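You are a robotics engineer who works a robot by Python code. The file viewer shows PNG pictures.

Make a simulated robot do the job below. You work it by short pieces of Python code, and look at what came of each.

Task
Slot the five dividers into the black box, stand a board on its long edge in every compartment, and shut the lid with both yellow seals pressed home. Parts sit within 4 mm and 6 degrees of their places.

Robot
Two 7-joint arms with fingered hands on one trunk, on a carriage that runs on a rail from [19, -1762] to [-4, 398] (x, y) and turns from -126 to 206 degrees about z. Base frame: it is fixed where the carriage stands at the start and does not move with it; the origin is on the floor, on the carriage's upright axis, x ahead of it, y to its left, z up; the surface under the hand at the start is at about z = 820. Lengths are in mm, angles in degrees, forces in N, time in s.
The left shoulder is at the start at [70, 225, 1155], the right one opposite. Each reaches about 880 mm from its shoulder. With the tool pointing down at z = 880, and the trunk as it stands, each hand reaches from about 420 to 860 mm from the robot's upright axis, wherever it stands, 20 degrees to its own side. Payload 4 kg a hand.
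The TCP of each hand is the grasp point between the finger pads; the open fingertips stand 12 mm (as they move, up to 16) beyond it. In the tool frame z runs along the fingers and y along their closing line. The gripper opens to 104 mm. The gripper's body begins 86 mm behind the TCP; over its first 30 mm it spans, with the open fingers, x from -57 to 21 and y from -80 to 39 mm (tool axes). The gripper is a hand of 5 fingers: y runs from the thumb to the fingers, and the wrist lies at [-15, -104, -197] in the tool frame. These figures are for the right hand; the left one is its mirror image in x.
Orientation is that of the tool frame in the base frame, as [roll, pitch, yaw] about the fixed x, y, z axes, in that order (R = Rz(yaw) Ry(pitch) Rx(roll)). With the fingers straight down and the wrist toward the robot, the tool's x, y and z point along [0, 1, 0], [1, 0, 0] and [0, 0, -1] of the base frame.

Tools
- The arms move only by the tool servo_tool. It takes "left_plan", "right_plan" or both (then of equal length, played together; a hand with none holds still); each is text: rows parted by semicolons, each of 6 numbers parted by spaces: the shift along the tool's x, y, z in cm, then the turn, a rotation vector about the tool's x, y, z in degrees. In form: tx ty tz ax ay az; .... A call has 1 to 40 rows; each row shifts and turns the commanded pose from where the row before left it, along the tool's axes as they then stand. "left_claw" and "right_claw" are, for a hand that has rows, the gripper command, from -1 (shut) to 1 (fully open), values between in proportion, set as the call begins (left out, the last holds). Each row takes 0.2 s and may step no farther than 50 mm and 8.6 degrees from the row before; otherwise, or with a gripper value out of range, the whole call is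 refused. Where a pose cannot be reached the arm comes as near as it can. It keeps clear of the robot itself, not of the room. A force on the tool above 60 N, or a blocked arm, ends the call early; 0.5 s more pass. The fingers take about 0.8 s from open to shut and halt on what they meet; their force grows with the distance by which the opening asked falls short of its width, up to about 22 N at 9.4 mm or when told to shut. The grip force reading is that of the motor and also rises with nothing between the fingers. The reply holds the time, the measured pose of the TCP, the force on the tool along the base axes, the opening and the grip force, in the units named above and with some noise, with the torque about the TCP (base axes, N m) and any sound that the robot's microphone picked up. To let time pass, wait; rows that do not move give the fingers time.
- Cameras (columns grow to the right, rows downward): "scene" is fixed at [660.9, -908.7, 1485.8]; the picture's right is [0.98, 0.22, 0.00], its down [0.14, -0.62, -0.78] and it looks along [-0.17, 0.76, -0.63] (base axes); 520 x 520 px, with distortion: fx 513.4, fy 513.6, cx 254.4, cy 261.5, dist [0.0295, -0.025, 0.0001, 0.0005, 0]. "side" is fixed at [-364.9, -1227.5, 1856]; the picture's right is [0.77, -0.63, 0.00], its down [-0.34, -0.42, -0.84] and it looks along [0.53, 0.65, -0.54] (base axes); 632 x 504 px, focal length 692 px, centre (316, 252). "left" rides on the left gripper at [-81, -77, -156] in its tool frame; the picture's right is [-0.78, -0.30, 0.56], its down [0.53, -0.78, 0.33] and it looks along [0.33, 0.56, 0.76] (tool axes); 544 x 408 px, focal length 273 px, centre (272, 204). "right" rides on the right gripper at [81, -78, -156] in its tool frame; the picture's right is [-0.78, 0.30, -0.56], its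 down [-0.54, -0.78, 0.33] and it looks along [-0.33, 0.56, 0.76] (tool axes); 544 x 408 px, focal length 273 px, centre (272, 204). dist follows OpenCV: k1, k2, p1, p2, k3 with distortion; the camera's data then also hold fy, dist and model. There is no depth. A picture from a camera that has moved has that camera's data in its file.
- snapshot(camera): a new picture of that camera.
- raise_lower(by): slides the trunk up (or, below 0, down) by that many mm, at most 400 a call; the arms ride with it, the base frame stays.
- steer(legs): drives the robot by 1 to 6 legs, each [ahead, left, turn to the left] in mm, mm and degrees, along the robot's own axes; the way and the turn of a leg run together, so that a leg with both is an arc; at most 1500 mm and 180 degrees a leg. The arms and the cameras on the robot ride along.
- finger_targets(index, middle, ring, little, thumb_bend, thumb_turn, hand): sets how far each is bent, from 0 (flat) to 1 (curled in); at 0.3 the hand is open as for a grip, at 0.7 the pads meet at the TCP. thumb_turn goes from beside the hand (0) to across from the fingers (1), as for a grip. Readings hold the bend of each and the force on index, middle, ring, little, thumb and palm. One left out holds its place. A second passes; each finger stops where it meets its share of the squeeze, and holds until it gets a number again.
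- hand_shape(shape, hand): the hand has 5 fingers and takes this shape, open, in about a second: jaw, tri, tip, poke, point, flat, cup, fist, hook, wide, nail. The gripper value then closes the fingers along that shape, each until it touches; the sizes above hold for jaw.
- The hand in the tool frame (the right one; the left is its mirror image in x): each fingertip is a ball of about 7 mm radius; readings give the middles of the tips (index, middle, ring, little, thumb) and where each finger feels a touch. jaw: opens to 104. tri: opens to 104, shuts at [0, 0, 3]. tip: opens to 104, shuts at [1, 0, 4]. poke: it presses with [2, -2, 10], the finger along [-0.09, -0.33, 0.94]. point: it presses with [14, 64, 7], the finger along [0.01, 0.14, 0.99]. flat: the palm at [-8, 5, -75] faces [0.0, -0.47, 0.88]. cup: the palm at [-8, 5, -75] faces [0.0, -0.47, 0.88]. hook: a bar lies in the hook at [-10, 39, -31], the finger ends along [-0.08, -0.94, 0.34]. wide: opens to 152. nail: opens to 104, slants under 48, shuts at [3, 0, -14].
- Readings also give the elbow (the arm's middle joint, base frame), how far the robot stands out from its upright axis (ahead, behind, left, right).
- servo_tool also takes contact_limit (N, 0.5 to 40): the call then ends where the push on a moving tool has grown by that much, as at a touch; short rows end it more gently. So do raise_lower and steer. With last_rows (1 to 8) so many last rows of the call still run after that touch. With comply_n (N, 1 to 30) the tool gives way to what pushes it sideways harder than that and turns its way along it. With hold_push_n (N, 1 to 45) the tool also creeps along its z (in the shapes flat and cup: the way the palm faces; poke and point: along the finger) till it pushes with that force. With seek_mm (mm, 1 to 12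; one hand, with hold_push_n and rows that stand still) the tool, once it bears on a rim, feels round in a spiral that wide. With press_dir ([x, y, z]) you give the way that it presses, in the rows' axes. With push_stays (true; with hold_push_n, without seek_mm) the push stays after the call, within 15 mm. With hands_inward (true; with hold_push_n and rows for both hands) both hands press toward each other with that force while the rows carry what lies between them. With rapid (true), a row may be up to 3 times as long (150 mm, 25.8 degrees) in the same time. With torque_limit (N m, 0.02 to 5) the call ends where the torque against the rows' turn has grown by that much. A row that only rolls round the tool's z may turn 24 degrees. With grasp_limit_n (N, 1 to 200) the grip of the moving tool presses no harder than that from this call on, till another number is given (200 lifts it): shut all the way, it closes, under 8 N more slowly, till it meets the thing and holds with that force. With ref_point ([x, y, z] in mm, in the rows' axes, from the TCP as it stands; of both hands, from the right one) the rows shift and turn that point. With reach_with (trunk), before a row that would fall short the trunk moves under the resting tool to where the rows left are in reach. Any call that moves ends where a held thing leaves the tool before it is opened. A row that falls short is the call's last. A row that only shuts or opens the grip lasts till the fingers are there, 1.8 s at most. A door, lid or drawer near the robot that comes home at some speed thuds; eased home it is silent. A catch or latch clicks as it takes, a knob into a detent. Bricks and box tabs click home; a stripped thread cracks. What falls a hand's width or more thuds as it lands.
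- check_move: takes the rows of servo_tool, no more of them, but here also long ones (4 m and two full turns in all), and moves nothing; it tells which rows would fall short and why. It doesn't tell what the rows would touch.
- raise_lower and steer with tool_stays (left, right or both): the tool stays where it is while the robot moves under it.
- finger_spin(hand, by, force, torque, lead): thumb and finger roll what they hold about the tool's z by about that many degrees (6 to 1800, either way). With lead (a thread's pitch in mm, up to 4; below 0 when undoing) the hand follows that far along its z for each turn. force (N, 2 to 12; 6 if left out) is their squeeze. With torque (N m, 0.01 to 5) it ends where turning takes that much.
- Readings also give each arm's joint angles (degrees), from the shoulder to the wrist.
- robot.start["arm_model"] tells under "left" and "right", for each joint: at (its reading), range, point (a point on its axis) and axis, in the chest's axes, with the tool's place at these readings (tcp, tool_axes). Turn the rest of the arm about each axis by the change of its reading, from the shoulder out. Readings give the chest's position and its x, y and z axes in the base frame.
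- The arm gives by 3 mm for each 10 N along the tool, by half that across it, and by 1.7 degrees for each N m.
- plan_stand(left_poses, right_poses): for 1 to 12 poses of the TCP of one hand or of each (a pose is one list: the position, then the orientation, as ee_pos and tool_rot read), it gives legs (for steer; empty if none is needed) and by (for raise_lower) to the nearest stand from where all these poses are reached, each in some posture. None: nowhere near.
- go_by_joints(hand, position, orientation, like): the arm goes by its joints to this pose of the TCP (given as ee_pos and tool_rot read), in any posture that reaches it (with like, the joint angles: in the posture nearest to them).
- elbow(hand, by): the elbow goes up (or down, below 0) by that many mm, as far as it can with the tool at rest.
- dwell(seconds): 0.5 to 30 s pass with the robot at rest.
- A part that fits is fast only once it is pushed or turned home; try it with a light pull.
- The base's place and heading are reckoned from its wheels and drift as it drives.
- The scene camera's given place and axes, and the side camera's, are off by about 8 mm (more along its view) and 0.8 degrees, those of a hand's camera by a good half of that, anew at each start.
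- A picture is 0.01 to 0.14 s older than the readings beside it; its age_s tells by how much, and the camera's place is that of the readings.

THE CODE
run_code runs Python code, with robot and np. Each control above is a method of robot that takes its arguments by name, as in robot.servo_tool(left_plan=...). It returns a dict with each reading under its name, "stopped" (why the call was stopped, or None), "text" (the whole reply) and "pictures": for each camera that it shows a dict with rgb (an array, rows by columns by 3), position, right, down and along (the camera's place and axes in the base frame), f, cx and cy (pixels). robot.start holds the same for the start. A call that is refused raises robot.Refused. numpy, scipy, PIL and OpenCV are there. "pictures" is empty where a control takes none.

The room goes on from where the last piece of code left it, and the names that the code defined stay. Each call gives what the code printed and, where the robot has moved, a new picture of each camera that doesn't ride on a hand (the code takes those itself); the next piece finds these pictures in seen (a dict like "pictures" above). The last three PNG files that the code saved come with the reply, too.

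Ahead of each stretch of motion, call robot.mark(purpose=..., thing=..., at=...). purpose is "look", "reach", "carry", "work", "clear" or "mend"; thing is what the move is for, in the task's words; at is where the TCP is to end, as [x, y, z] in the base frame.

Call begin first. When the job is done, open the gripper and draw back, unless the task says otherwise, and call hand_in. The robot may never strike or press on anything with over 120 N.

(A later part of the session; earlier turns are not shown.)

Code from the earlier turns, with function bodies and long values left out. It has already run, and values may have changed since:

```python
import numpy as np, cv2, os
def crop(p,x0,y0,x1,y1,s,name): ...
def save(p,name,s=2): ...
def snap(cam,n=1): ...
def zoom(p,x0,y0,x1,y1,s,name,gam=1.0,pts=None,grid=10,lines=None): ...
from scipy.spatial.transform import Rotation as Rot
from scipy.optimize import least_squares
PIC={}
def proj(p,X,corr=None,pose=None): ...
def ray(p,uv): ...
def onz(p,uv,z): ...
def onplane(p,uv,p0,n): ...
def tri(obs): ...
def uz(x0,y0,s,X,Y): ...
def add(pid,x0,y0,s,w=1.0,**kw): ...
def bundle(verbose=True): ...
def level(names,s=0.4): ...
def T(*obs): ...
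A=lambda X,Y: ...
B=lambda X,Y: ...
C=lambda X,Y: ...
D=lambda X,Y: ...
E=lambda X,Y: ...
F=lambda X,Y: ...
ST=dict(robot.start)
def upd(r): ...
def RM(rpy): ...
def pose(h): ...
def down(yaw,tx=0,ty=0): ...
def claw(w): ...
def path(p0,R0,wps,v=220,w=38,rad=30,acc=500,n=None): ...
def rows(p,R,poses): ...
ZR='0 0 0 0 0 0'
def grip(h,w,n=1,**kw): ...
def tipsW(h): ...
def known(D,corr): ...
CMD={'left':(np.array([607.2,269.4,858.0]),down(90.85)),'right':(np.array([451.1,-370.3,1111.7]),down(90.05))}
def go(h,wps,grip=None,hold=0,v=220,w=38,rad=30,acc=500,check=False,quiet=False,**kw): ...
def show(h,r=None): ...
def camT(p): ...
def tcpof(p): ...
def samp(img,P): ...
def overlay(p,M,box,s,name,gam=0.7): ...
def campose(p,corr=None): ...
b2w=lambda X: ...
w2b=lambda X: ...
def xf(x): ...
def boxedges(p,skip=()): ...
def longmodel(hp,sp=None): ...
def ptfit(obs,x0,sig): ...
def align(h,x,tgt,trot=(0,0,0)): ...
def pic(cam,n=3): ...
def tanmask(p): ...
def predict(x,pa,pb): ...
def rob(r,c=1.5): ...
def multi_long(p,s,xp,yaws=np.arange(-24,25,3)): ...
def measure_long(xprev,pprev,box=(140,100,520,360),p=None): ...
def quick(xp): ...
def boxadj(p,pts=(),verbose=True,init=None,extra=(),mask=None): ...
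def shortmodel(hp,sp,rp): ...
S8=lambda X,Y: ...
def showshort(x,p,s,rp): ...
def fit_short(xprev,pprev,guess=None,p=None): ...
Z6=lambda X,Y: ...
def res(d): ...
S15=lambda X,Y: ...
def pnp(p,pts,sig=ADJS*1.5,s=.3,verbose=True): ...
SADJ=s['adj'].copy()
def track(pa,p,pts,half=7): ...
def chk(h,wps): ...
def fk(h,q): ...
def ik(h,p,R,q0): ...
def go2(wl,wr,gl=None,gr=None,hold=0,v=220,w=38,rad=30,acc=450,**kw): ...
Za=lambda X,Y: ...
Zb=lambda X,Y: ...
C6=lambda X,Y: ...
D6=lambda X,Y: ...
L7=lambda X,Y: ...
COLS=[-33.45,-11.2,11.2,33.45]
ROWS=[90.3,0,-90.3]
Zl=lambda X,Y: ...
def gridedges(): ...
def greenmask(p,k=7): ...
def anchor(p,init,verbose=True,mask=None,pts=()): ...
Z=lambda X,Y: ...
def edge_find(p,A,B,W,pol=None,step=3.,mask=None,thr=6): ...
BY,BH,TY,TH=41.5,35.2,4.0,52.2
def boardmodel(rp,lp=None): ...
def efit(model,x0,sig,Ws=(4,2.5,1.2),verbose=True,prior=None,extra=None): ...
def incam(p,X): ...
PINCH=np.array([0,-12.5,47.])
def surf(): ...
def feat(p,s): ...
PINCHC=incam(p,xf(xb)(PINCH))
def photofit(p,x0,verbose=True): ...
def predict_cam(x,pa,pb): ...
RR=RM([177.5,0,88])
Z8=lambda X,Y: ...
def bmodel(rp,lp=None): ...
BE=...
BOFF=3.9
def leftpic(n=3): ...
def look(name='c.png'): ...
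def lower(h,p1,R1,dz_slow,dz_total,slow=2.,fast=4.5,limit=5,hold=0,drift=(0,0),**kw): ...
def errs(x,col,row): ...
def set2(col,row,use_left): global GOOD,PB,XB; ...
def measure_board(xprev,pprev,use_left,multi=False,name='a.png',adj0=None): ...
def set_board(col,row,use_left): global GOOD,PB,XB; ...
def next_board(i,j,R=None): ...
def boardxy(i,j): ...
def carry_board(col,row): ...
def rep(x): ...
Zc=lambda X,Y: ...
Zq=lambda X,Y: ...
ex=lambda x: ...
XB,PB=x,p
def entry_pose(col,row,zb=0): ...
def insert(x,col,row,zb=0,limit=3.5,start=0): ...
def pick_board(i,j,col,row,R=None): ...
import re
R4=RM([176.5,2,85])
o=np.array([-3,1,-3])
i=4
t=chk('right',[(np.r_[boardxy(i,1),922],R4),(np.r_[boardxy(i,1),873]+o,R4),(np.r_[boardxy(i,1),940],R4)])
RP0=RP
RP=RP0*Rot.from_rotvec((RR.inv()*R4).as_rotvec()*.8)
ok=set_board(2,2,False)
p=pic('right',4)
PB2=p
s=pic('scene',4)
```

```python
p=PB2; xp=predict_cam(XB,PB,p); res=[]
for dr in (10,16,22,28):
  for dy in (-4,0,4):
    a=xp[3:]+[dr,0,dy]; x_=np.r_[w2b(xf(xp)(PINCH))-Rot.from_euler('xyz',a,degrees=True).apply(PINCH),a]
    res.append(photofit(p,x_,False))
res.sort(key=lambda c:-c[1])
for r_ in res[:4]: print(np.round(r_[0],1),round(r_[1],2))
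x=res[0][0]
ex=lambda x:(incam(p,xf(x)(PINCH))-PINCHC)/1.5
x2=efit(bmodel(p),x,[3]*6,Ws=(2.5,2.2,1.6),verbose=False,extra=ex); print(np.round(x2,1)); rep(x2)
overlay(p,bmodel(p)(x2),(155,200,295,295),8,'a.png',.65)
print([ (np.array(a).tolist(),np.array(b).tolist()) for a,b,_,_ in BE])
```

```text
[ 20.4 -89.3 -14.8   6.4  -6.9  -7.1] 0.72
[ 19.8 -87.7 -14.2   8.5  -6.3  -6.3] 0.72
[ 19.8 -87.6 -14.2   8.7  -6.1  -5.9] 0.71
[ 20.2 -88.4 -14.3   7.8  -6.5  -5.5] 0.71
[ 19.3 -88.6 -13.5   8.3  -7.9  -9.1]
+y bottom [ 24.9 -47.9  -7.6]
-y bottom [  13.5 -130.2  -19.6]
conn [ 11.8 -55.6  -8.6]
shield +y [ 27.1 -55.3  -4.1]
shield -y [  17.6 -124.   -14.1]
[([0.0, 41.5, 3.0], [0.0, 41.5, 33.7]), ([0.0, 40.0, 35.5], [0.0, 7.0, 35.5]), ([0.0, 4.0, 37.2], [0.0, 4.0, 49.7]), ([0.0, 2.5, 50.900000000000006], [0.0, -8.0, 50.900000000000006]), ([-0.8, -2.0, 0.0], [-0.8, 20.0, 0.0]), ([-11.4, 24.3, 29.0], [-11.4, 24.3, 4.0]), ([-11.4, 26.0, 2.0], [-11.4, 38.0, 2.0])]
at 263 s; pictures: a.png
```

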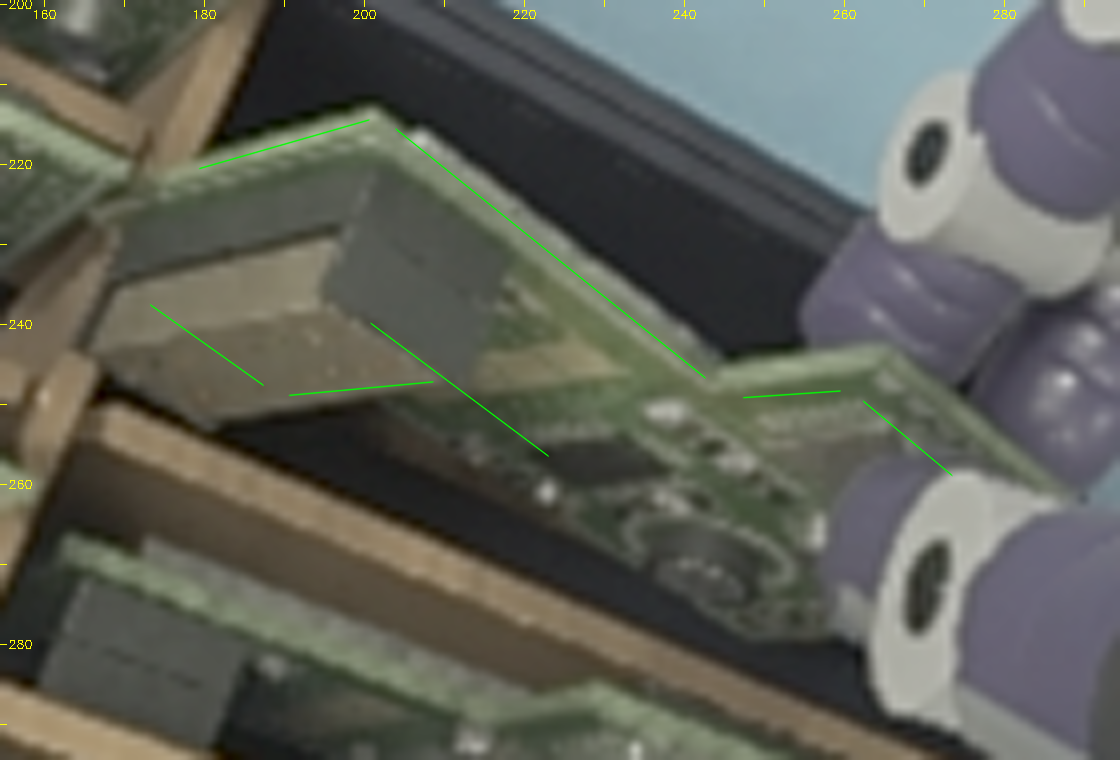

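```python
U=lambda X,Y:np.array(uz(155,200,8,X,Y))
obs=[(p,[0,41.5,35.5],U(377,117)),(p,[0,4,35.5],U(718,377)),(p,[0,4,50.9],U(884,352)),(p,[0,41.5,0],U(88,213)),(p,[-11.4,24.3,2],U(212,426)),(p,[-11.4,39.7,2],U(84,346))]
a=xp[3:]+[18,0,0]; x0=np.r_[w2b(xf(xp)(PINCH))-Rot.from_euler('xyz',a,degrees=True).apply(PINCH),a]
x=ptfit(obs,x0,np.array([6,6,6,15,15,15.])); print(np.round(x,1),[np.round(proj(p,xf(x)(q))[0]-uv,1).tolist() for _,q,uv in obs]); print('pinch',incam(p,xf(x)(PINCH))-PINCHC); rep(x)
x2=efit(bmodel(p),x,[3]*6,Ws=(2,1.6),verbose=False,extra=ex); print(np.round(x2,1),[len(r) for r in efit.res]); rep(x2); print('pinch',incam(p,xf(x2)(PINCH))-PINCHC)
overlay(p,bmodel(p)(x2),(155,200,295,295),8,'a.png',.65)
print(np.round(xp,1), w2b(ST['right_ee_pos']))
```

```text
[ 14.5 -81.2 -10.9  15.3   0.3  -0.9] [[0.7, 0.5], [0.9, -0.2], [-1.2, -0.3], [0.7, -0.6], [1.2, 1.1], [-2.3, -0.5]]
pinch [-0.3 -0.8  1.3]
+y bottom [ 15.2 -41.1   0. ]
-y bottom [  13.8 -122.2  -22.1]
conn [  3.2 -50.7  -0.5]
shield +y [ 18.9 -48.5   2.2]
shield -y [  17.7 -116.   -16.3]
[ 14.2 -79.7 -10.1  15.9   0.2  -0.6] [9, 12, 2, 4, 5, 8, 4]
+y bottom [ 14.6 -39.8   1.3]
-y bottom [  13.8 -120.6  -21.7]
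conn [  2.7 -49.4   0.6]
shield +y [ 18.4 -47.2   3.3]
shield -y [  17.6 -114.5  -15.9]
pinch [-0.8 -1.2  0.3]
[ 14.1 -90.2 -14.1   1.4  -0.1  -1.1] [  15.6 -104.3   31.8]
at 263 s; pictures: a.png
```

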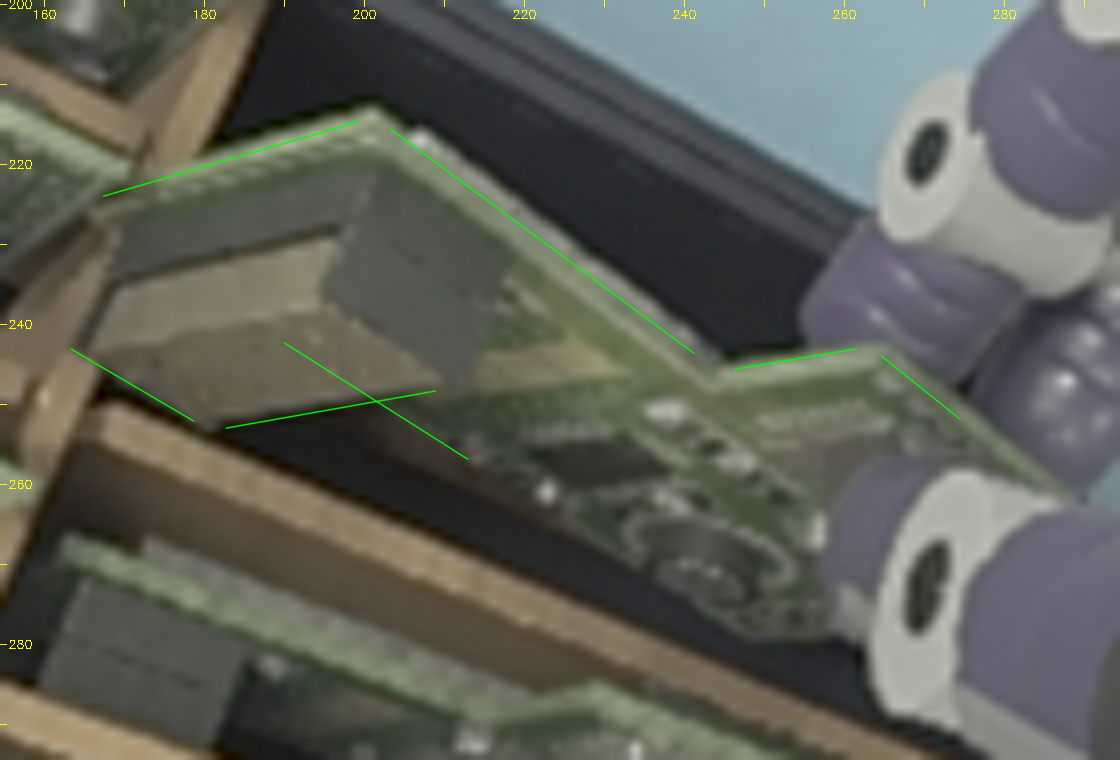

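```python
XB=(x+x2)/2; PB=p
def keypose(cx,cy,cz,th,yw=-.8):
    R=Rot.from_euler('xyz',[th,0,yw],degrees=True); o=np.array([0,cy,cz])-R.apply([0,41.5,0]); o[0]=cx
    return list(o),(th,0,yw)
ps=[align('right',XB,*keypose(*k)) for k in [(14.4,-42,1.6,14.5),(14.5,-44.5,2.2,12),(14.6,-46.5,2.4,9.5),(14.7,-47.8,2.2,7),(14.7,-48.4,1.8,5)]]
print([np.round(a,1).tolist() for a,b in ps], ps[-1][1].as_euler('xyz',degrees=True))
robot.mark(purpose='mend',thing='board',at=list(ps[-1][0]))
r=upd(robot.servo_tool(right_plan='; '.join(rows(*CMD['right'],ps)+[ZR]),contact_limit=4))
CMD['right']=ps[-1] if r['stopped'] is None else pose('right'); show('right',r)
p=pic('right',4); print(anchor(p,PB['adj'])); xp=predict_cam(XB,PB,p); print(np.round(xp,1))
ex=lambda x:(incam(p,xf(x)(PINCH))-PINCHC-np.array([-.5,-1,.8]))/1.5
x2=efit(bmodel(p),xp,[3]*6,Ws=(2.5,2,1.6),verbose=False,extra=ex); print(np.round(x2,1),[len(r) for r in efit.res]); rep(x2)
overlay(p,bmodel(p)(x2),(150,200,290,295),8,'a.png',.65)
```

```text
[[556.7, -202.3, 896.5], [556.8, -203.3, 899.7], [556.9, -203.7, 902.6], [557.1, -203.3, 904.9], [557.1, -202.4, 906.5]] [175.6  13.2  85.1]
right t 264.8 pos [558.3, -202.2, 906.8] rot [175.4, 14.0, 85.5] F [0.8, 0.3, 0.0] T [-0.01, 0.01, -0.02] w 4.0 ff [4.7, 3.8, 0.0, 0.1, 8.6, 0.0] stop None
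adj [-1.22, 2.04, 2.1, -0.12, 0.45, 0.25] n 392 mad 0.21 
0.20592876667977877
[ 16.2 -89.9  -3.2   3.9   0.   -0.6]
[ 17.3 -90.6  -3.9   2.   -0.9  -2.7] [10, 16, 2, 4, 7, 8, 5]
+y bottom [ 19.2 -49.2  -2.5]
-y bottom [  15.3 -133.    -5.3]
conn [  6.9 -58.2  -1. ]
shield +y [ 22.6 -56.    1.4]
shield -y [  19.4 -125.8   -1. ]
at 265 s; pictures: scene, side, a.png
```

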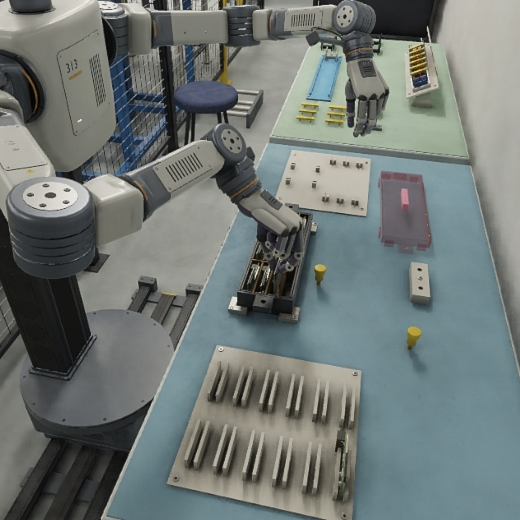

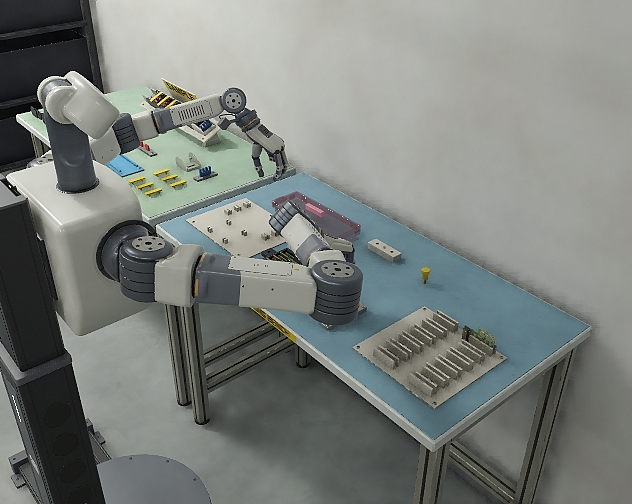

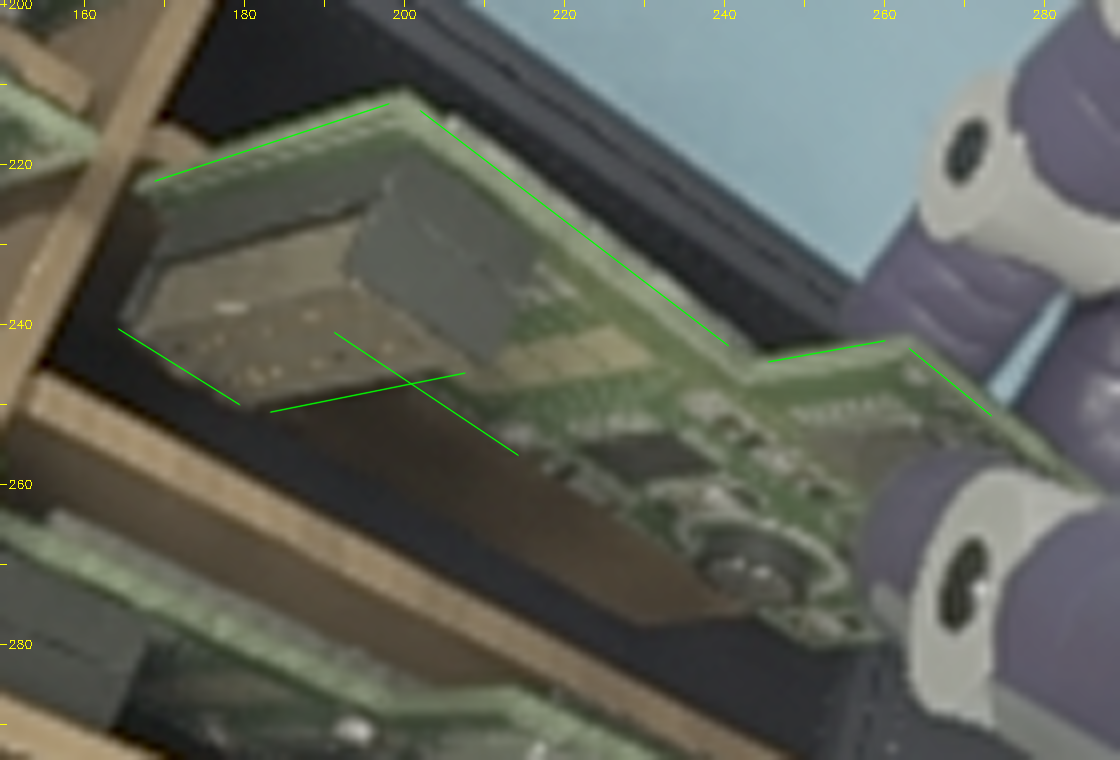

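```python
U=lambda X,Y:np.array(uz(150,200,8,X,Y))
obs=[(p,[0,41.5,35.5],U(406,99)),(p,[0,4,35.5],U(746,372)),(p,[0,4,50.9],U(906,345)),(p,[0,41.5,0],U(132,190)),(p,[-11.4,24.3,2],U(246,408)),(p,[-11.4,39.7,2],U(122,322)),(p,[0,-42.5,0],U(806,645))]
for ob in (obs[:-1],obs):
    def res(x): return np.r_[np.concatenate([(proj(p,xf(x)(q))[0]-uv)/.7 for _,q,uv in ob]),ex(x),(x-xp)/[5,5,5,5,5,5]]
    x=least_squares(res,xp).x; print(np.round(x,1),[np.round(proj(p,xf(x)(q))[0]-uv,1).tolist() for _,q,uv in obs]); rep(x)
s=pic('scene',5); s['adj']=SADJ; g=xf(x)
zoom(s,235,230,315,310,10,'b.png',.6,lines=[proj(s,[g([0,-42.5,0]),g([0,-42.5,50.9])]),proj(s,[b2w([22.3,-134,0]),b2w([22.3,-100,0])]),proj(s,[b2w([0,-134,0]),b2w([0,-100,0])])])
```

```text
[ 17.3 -90.9  -4.4   2.5  -1.   -2.9] [[0.6, 0.4], [1.0, -0.4], [-1.0, -0.1], [0.7, -0.3], [1.4, 0.9], [-2.4, -0.6], [-0.6, -0.5]]
+y bottom [ 19.4 -49.5  -2.6]
-y bottom [  15.2 -133.3   -6.2]
conn [  7.1 -58.4  -1.2]
shield +y [ 22.8 -56.3   1.2]
shield -y [  19.3 -126.1   -1.9]
[ 17.2 -91.   -4.2   2.2  -1.   -3.1] [[0.4, 0.3], [1.0, -0.3], [-1.0, -0.1], [0.8, -0.2], [1.5, 1.0], [-2.3, -0.5], [-0.2, -0.1]]
+y bottom [ 19.4 -49.6  -2.6]
-y bottom [  14.9 -133.4   -5.8]
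conn [  7.1 -58.5  -1.2]
shield +y [ 22.8 -56.4   1.2]
shield -y [  19.  -126.3   -1.4]
at 265 s; pictures: b.png
```

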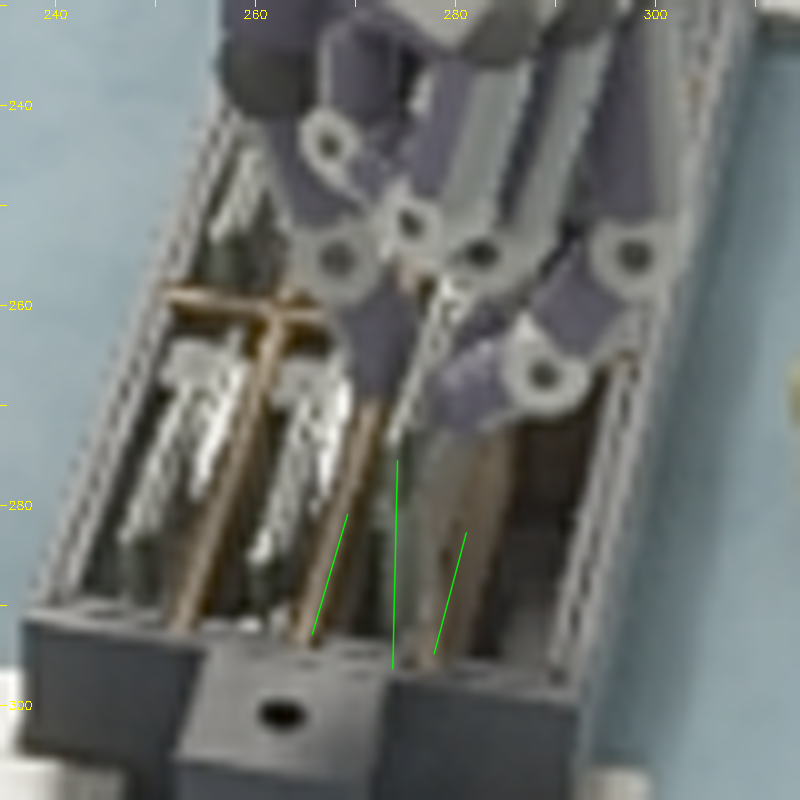

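```python
XB=x; PB=p
tp,tR=align('right',XB,[14.5,-90.4,-4.0],(2,0,-1.0))
go('right',[(tp,tR)],v=25,w=7,acc=120,hold=1,contact_limit=4)
p=pic('right',4); print(anchor(p,PB['adj'])); xp=predict_cam(XB,PB,p); print(np.round(xp,1))
x2=efit(bmodel(p),xp,[3]*6,Ws=(2.5,2,1.6),verbose=False,extra=ex); print(np.round(x2,1),[len(r) for r in efit.res]); rep(x2)
overlay(p,bmodel(p)(x2),(150,200,290,295),8,'a.png',.65)
XB=(x2+xp)/2; PB=p; g=lambda q:w2b(xf(XB)(q))
if g([3.8,35,4])[0]<20.6 and g([-11.8,32,2])[0]>1.8 and g([0,41.5,0])[2]<-.8:
    tg=COLS[2]+BOFF; y=ROWS[2]
    keys=[(-6.5,-.2,-.1,2,-1.2),(-9.5,-.3,0,1.7,-1.2),(-13.5,-.6,0,1,-1),(-18,-.8,0,.3,-.7),(-22.5,-1,0,0,-.5),(-27,-1.1,0,0,-.5),(-31.5,-1.2,0,0,-.5),(-33.5,-1.2,0,0,-.5)]
    ps=[align('right',XB,[tg+dx,y+dy,z],(pt,0,yw)) for z,dx,dy,pt,yw in keys]; print(ps[-1][0])
    robot.mark(purpose='carry',thing='board',at=list(ps[-1][0]))
    r=upd(robot.servo_tool(right_plan='; '.join(rows(*CMD['right'],ps)),contact_limit=3.5))
    CMD['right']=ps[-1] if r['stopped'] is None else pose('right'); show('right',r)
    p=pic('right',3); zoom(p,130,170,330,330,4,'d.png',.8)
```

```text
right t 265.9 pos [557.3, -202.3, 907.5] rot [176.7, 14.1, 87.9] F [1.3, 0.8, -0.2] T [0.0, 0.03, -0.02] w 4.0 ff [4.9, 3.8, 0.0, 0.0, 8.6, 0.1] stop None
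adj [-2.29, 0.62, 3.41, -0.19, 0.55, 0.21] n 385 mad 0.19 
0.19270702226395092
[ 13.6 -90.2  -4.3   2.    0.   -1. ]
[ 12.8 -89.4  -3.5   1.7   0.8  -0.7] [10, 16, 2, 4, 5, 3, 5]
+y bottom [ 13.3 -47.9  -2.2]
-y bottom [  12.2 -131.8   -4.8]
conn [  1.4 -57.3  -0.4]
shield +y [ 17.1 -54.6   1.5]
shield -y [  16.2 -124.5   -0.6]
[ 556.2 -200.7  877.6]
right t 267.9 pos [558.9, -200.5, 878.3] rot [176.4, 15.9, 88.0] F [-0.4, -0.1, 0.3] T [-0.01, -0.01, -0.04] w 2.0 ff [4.8, 4.0, 0.0, 0.0, 8.8, 0.0] stop None
at 268 s; pictures: scene, side, a.png, d.png
```

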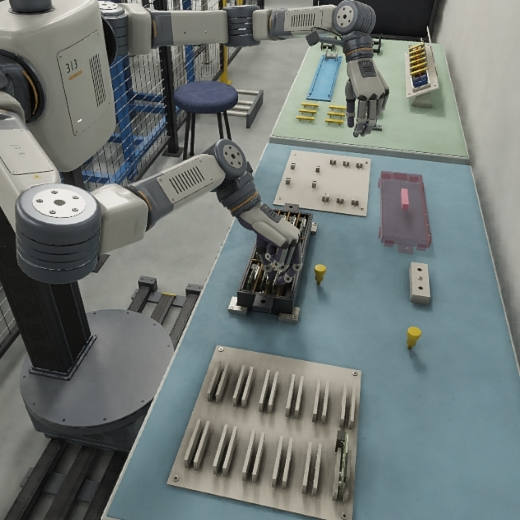

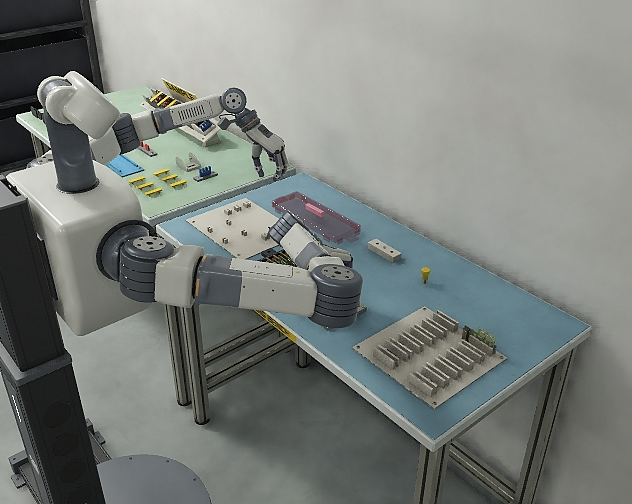

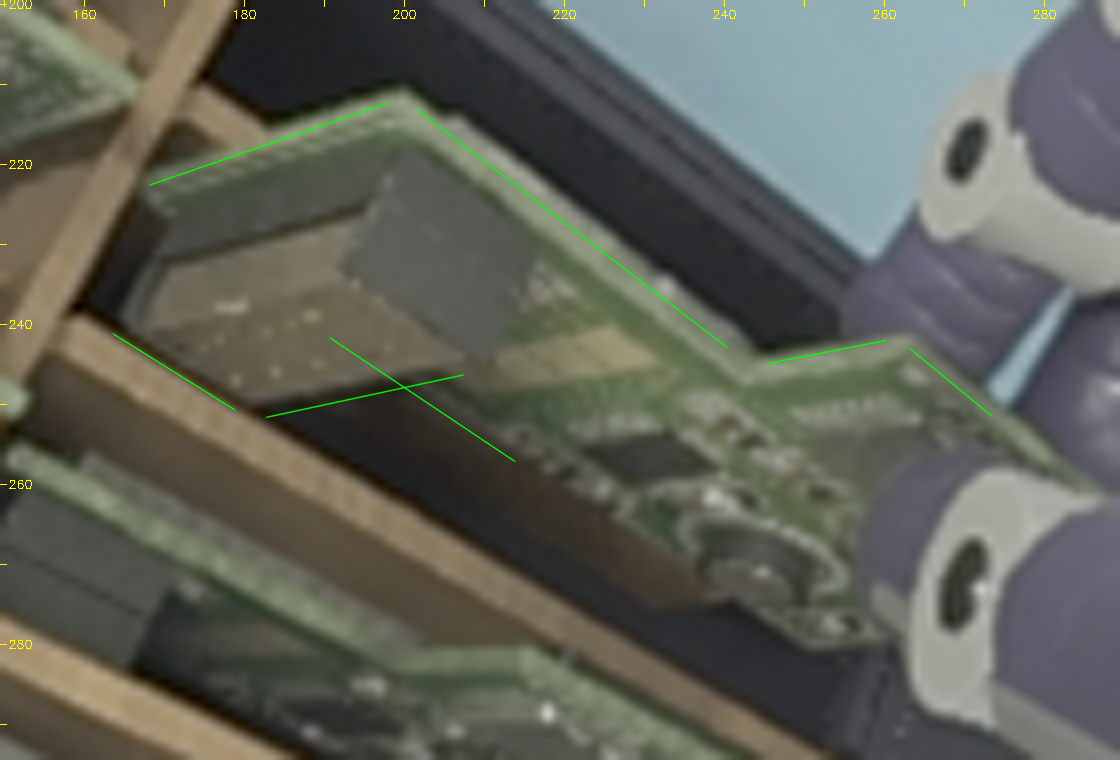

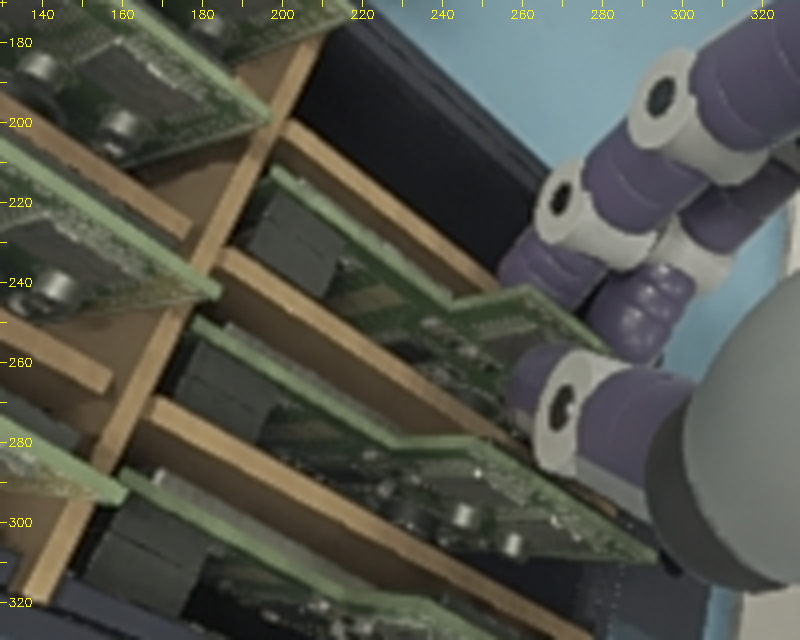

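```python
R5=RM([176,7,84]); o=np.array([-3,1,-3]); i=5
t=chk('right',[(np.r_[boardxy(i,1),922],R5),(np.r_[boardxy(i,1),873]+o,R5),(np.r_[boardxy(i,1),940],R5)]); print(t[:200]); assert t.startswith('every')
RP=Rot.from_euler('x',2,degrees=True)*RP0*Rot.from_rotvec((RR.inv()*R5).as_rotvec()*[1,1,.9]); print(RP.as_euler('xyz',degrees=True))
next_board(5,1,R5); print(np.array(ST['right_ee_pos'])-CMD['right'][0], ST['right_joint angles']); look('c.png')
pick_board(5,1,3,2,R5)
def meas2(a0,adj0,name='a.png'):
    p=pic('right',4); anchor(p,adj0); t,Rc=campose(p); pin=w2b(t+Rc@PINCHC)
    out=[]
    for da in([0,0,0],[3,0,0],[-3,0,0],[0,0,3],[0,0,-3]):
        a=np.array(a0,float)+da; x_=np.r_[pin-Rot.from_euler('xyz',a,degrees=True).apply(PINCH),a]; out.append(photofit(p,x_,False))
    out.sort(key=lambda c:-c[1]); best=out[0]
    ex=lambda x:(incam(p,xf(x)(PINCH))-PINCHC)/1.5
    x=efit(bmodel(p),best[0],[3]*6,Ws=(2.5,2.2,1.6),verbose=False,extra=ex)
    print('photo',np.round(best[0],1),round(best[1],2),'edge',np.round(x,1),[len(r) for r in efit.res],np.median(np.abs(np.concatenate(efit.res))))
    overlay(p,bmodel(p)(x),(150,200,290,295),8,name,.65); return x,best[0],p
xe,xph,PB=meas2([4,0,-1.5],PB['adj'])
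```

```text
every row is in reach
right fingertips at the last pose, as now bent (base frame): [[720.0, -519.0, 940.0], [718.0, -537.0, 942.0], [701.0, -542.0, 1012.0], [697.0, -553.0, 1018.0], [703.0, -526.0, 94
[177.4   2.6  83.8]
open [0.0, 0.0, 0.1, 0.0, 0.0, 0.1] [-0.5, 0.0, -0.3] gap 23.55
right t 272.2 pos [709.7, -526.8, 900.2] rot [176.2, 7.9, 84.3] F [-0.3, -0.1, 0.7] T [0.04, -0.01, 0.0] w 10.0 ff [0.0, 0.0, 0.0, 0.0, 0.0, 0.1] stop None
[2.1 3.  5.2] [80.1, 55.9, -84.6, 58.2, -108.8, 45.5, -168.2]
at [ 0.3 -1.5  0.3] [0.0, 0.0, 0.1, 0.1, 0.1, 0.0]
right t 274.7 pos [707.9, -529.7, 873.6] rot [176.2, 7.9, 84.4] F [-0.1, 0.3, -0.1] T [-0.02, -0.02, 0.05] w 3.8 ff [4.0, 4.4, 0.0, 0.0, 7.9, 0.1] stop None
gap 16.95
right t 277.9 pos [581.4, -197.2, 921.1] rot [177.4, 3.5, 84.0] F [-0.1, 0.1, -0.4] T [-0.04, 0.02, -0.02] w 3.7 ff [4.7, 3.4, 0.0, 0.0, 8.1, 0.0] stop None
adj [-2.9, 0.98, 2.69, -0.29, 0.67, 0.02] n 358 mad 0.28 
photo [ 37.7 -83.5  11.5   3.6  -0.5  -2.8] 0.83 edge [ 38.1 -83.4   9.1   2.2  -0.6  -2.6] [7, 16, 3, 2, 7, 6, 5] 0.24318659208710575
at 278 s; pictures: scene, side, c.png, a.png
```

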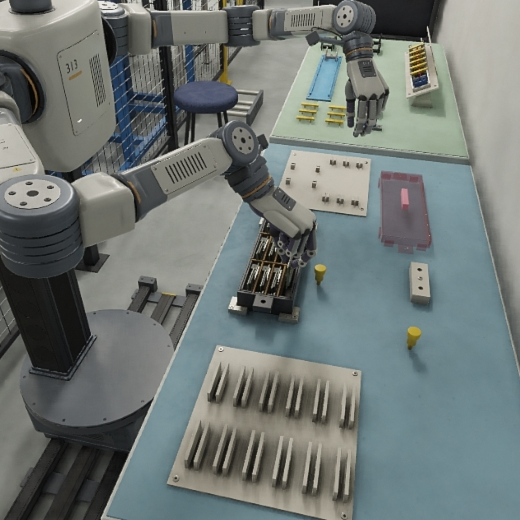

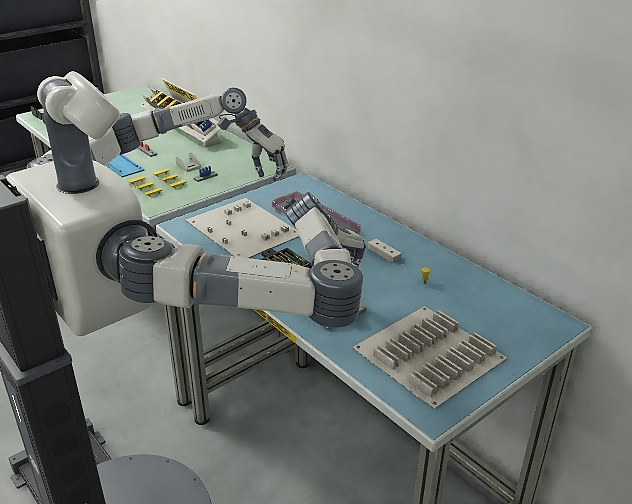

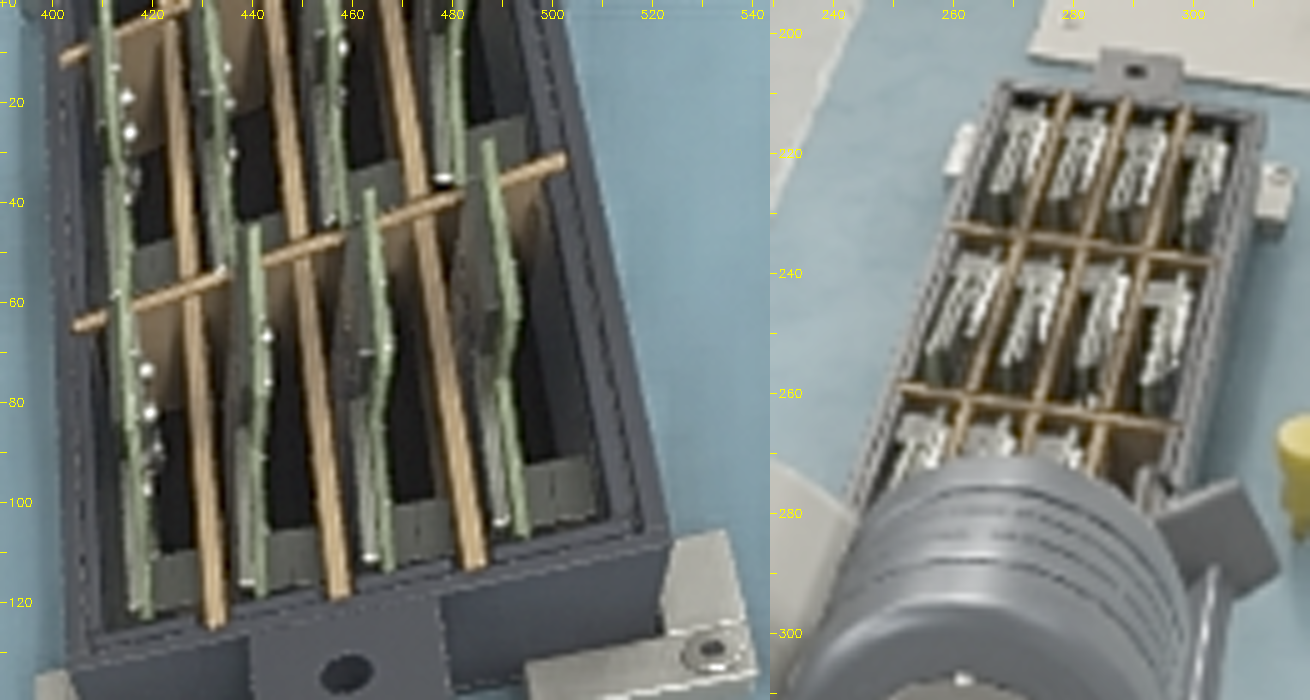

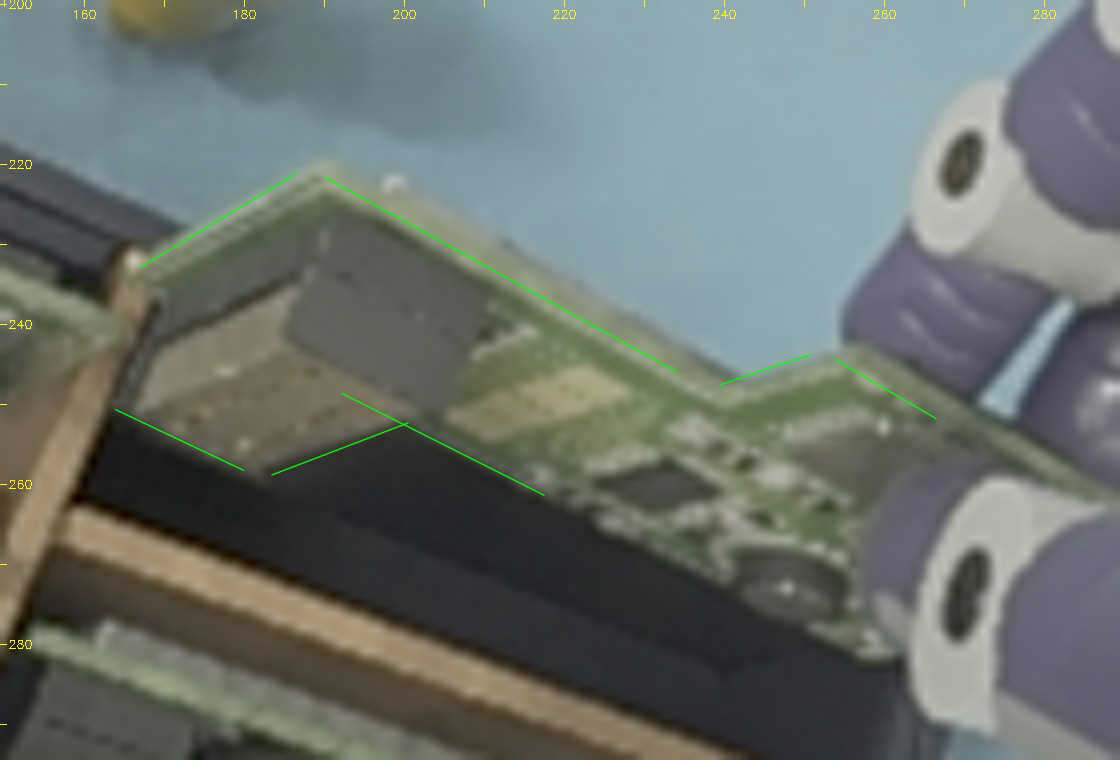

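```python
XB=(xe*.6+xph*.4); tg=COLS[3]+BOFF; y=ROWS[2]
tp,tR=align('right',XB,[tg-.4,y+1.6,6.3],(4.5,0,-1.8))
go('right',[(tp,tR)],v=25,w=7,acc=120,hold=1)
xe,xph,PB=meas2([4.5,0,-1.8],PB['adj']); XB=(xe*.6+xph*.4); rep(XB)
```

```text
right t 278.8 pos [581.2, -203.8, 919.3] rot [178.0, 1.7, 85.1] F [0.5, 0.3, 0.3] T [0.01, 0.02, 0.03] w 3.7 ff [4.7, 3.4, 0.0, 0.0, 8.1, 0.0] stop None
adj [-2.75, 0.88, 1.83, -0.32, 0.71, -0.11] n 358 mad 0.24 
photo [ 37.4 -88.1   8.9   5.5  -0.2  -1.7] 0.81 edge [ 37.3 -87.8   7.6   4.2  -0.4  -1.5] [7, 16, 3, 2, 7, 6, 5] 0.17397812976457283
+y bottom [ 38.5 -46.6  11.6]
-y bottom [  36.2 -130.2    4.7]
conn [ 26.4 -55.9  12.7]
shield +y [ 42.1 -53.5  15. ]
shield -y [  40.2 -123.2    9.3]
at 279 s; pictures: scene, side, a.png
```

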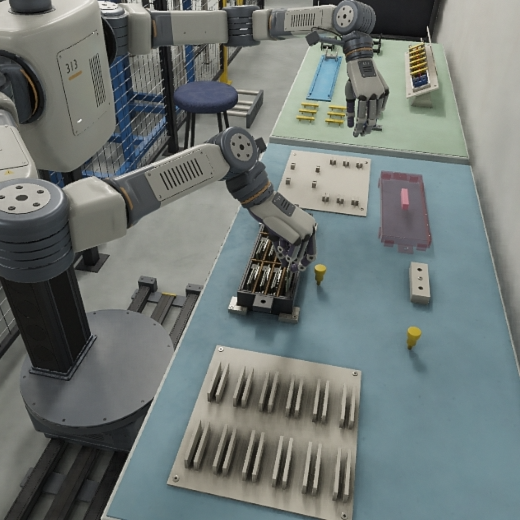

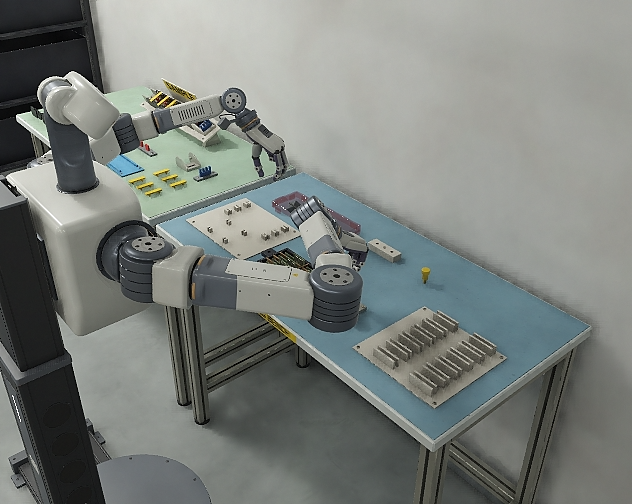

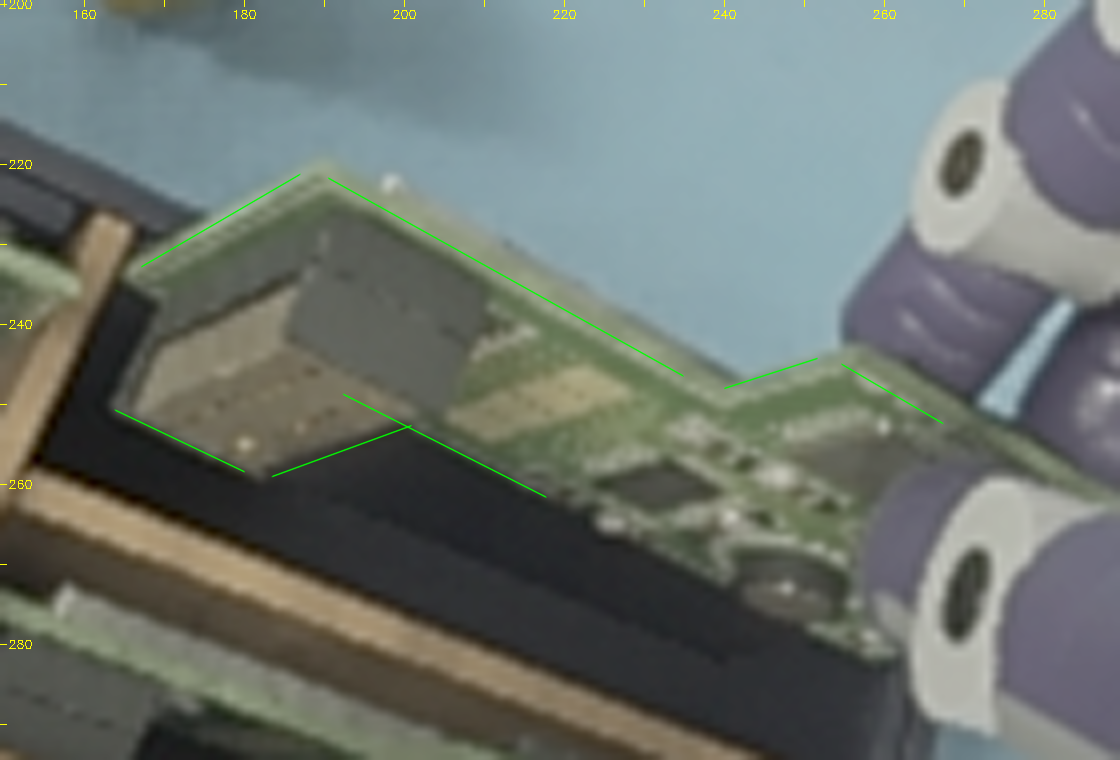

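```python
keys=[(4.8,-.2,1.9,4.7,-1.7),(2.2,-.2,1.7,4.7,-1.7),(.6,-.2,.3,4.7,-1.7),(-.9,-.2,-1.1,4.6,-1.7),(-2.6,-.2,-1.3,4.3,-1.7),(-4.8,-.2,-1.2,3.8,-1.7),(-8.5,-.3,-.6,2.6,-1.5),(-13.2,-.6,-.2,1.3,-1),(-18,-.8,0,.4,-.7),(-22.5,-1,0,0,-.5),(-27,-1.1,0,0,-.5),(-31.5,-1.2,0,0,-.5),(-34.3,-1.2,0,0,-.5)]
ps=[align('right',XB,[tg+dx,y+dy,z],(pt,0,yw)) for z,dx,dy,pt,yw in keys]; print(ps[-1][0],np.array(ST['right_ee_pos'])-CMD['right'][0])
r=upd(robot.servo_tool(right_plan='; '.join(rows(*CMD['right'],ps)),contact_limit=3.5))
CMD['right']=ps[-1] if r['stopped'] is None else pose('right'); show('right',r)
p=pic('right',3); zoom(p,130,170,330,330,4,'d.png',.8)
```

```text
[ 578.9 -204.3  876.6] [1.7 2.1 1.6]
right t 281.8 pos [579.1, -201.8, 878.2] rot [177.8, 6.0, 86.2] F [1.2, -0.5, -0.2] T [-0.01, 0.02, 0.0] w 3.7 ff [4.8, 3.4, 0.0, 0.1, 8.1, 0.1] stop None
at 282 s; pictures: scene, side, d.png
```

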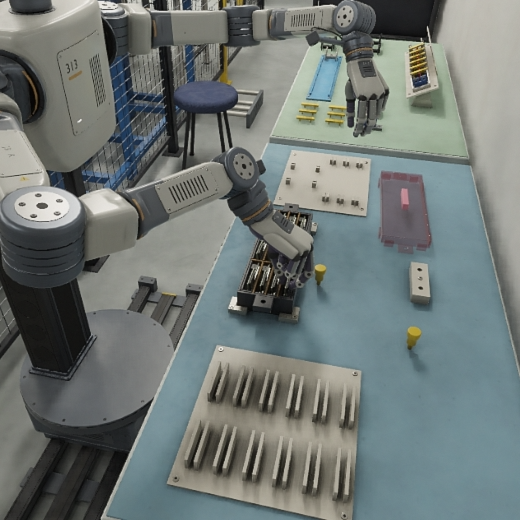

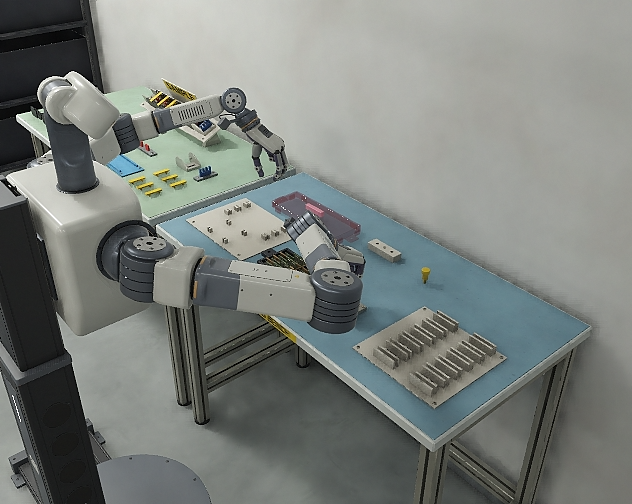

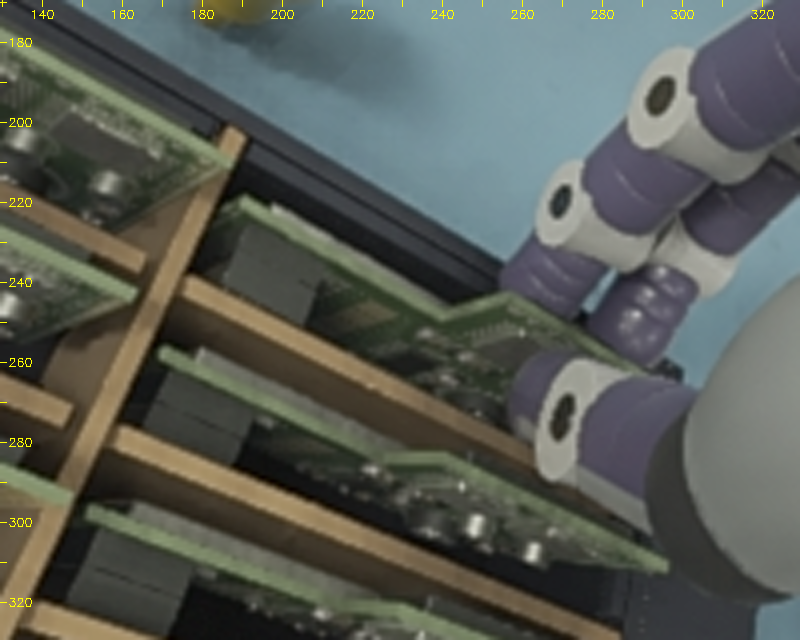

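```python
s=pic('scene',8); s['adj']=SADJ; SL=s; a=zoom(s,368,160,442,262,9,'a.png',.8)
q=leftpic(); save(q,'b.png'); QL=q
sd=pic('side',8); SD=sd; zoom(sd,262,182,372,252,10,'c.png',.8)
print([k for k in PIC if k.startswith('left')][:20])
```

```text
['left0', 'left1', 'left4', 'left5', 'left7', 'left9', 'left11', 'left13', 'left15', 'left17', 'left19', 'left20', 'left22', 'left24', 'left26', 'left29', 'left31', 'left32', 'left33', 'left34']
at 284 s; pictures: a.png, b.png, c.png
```

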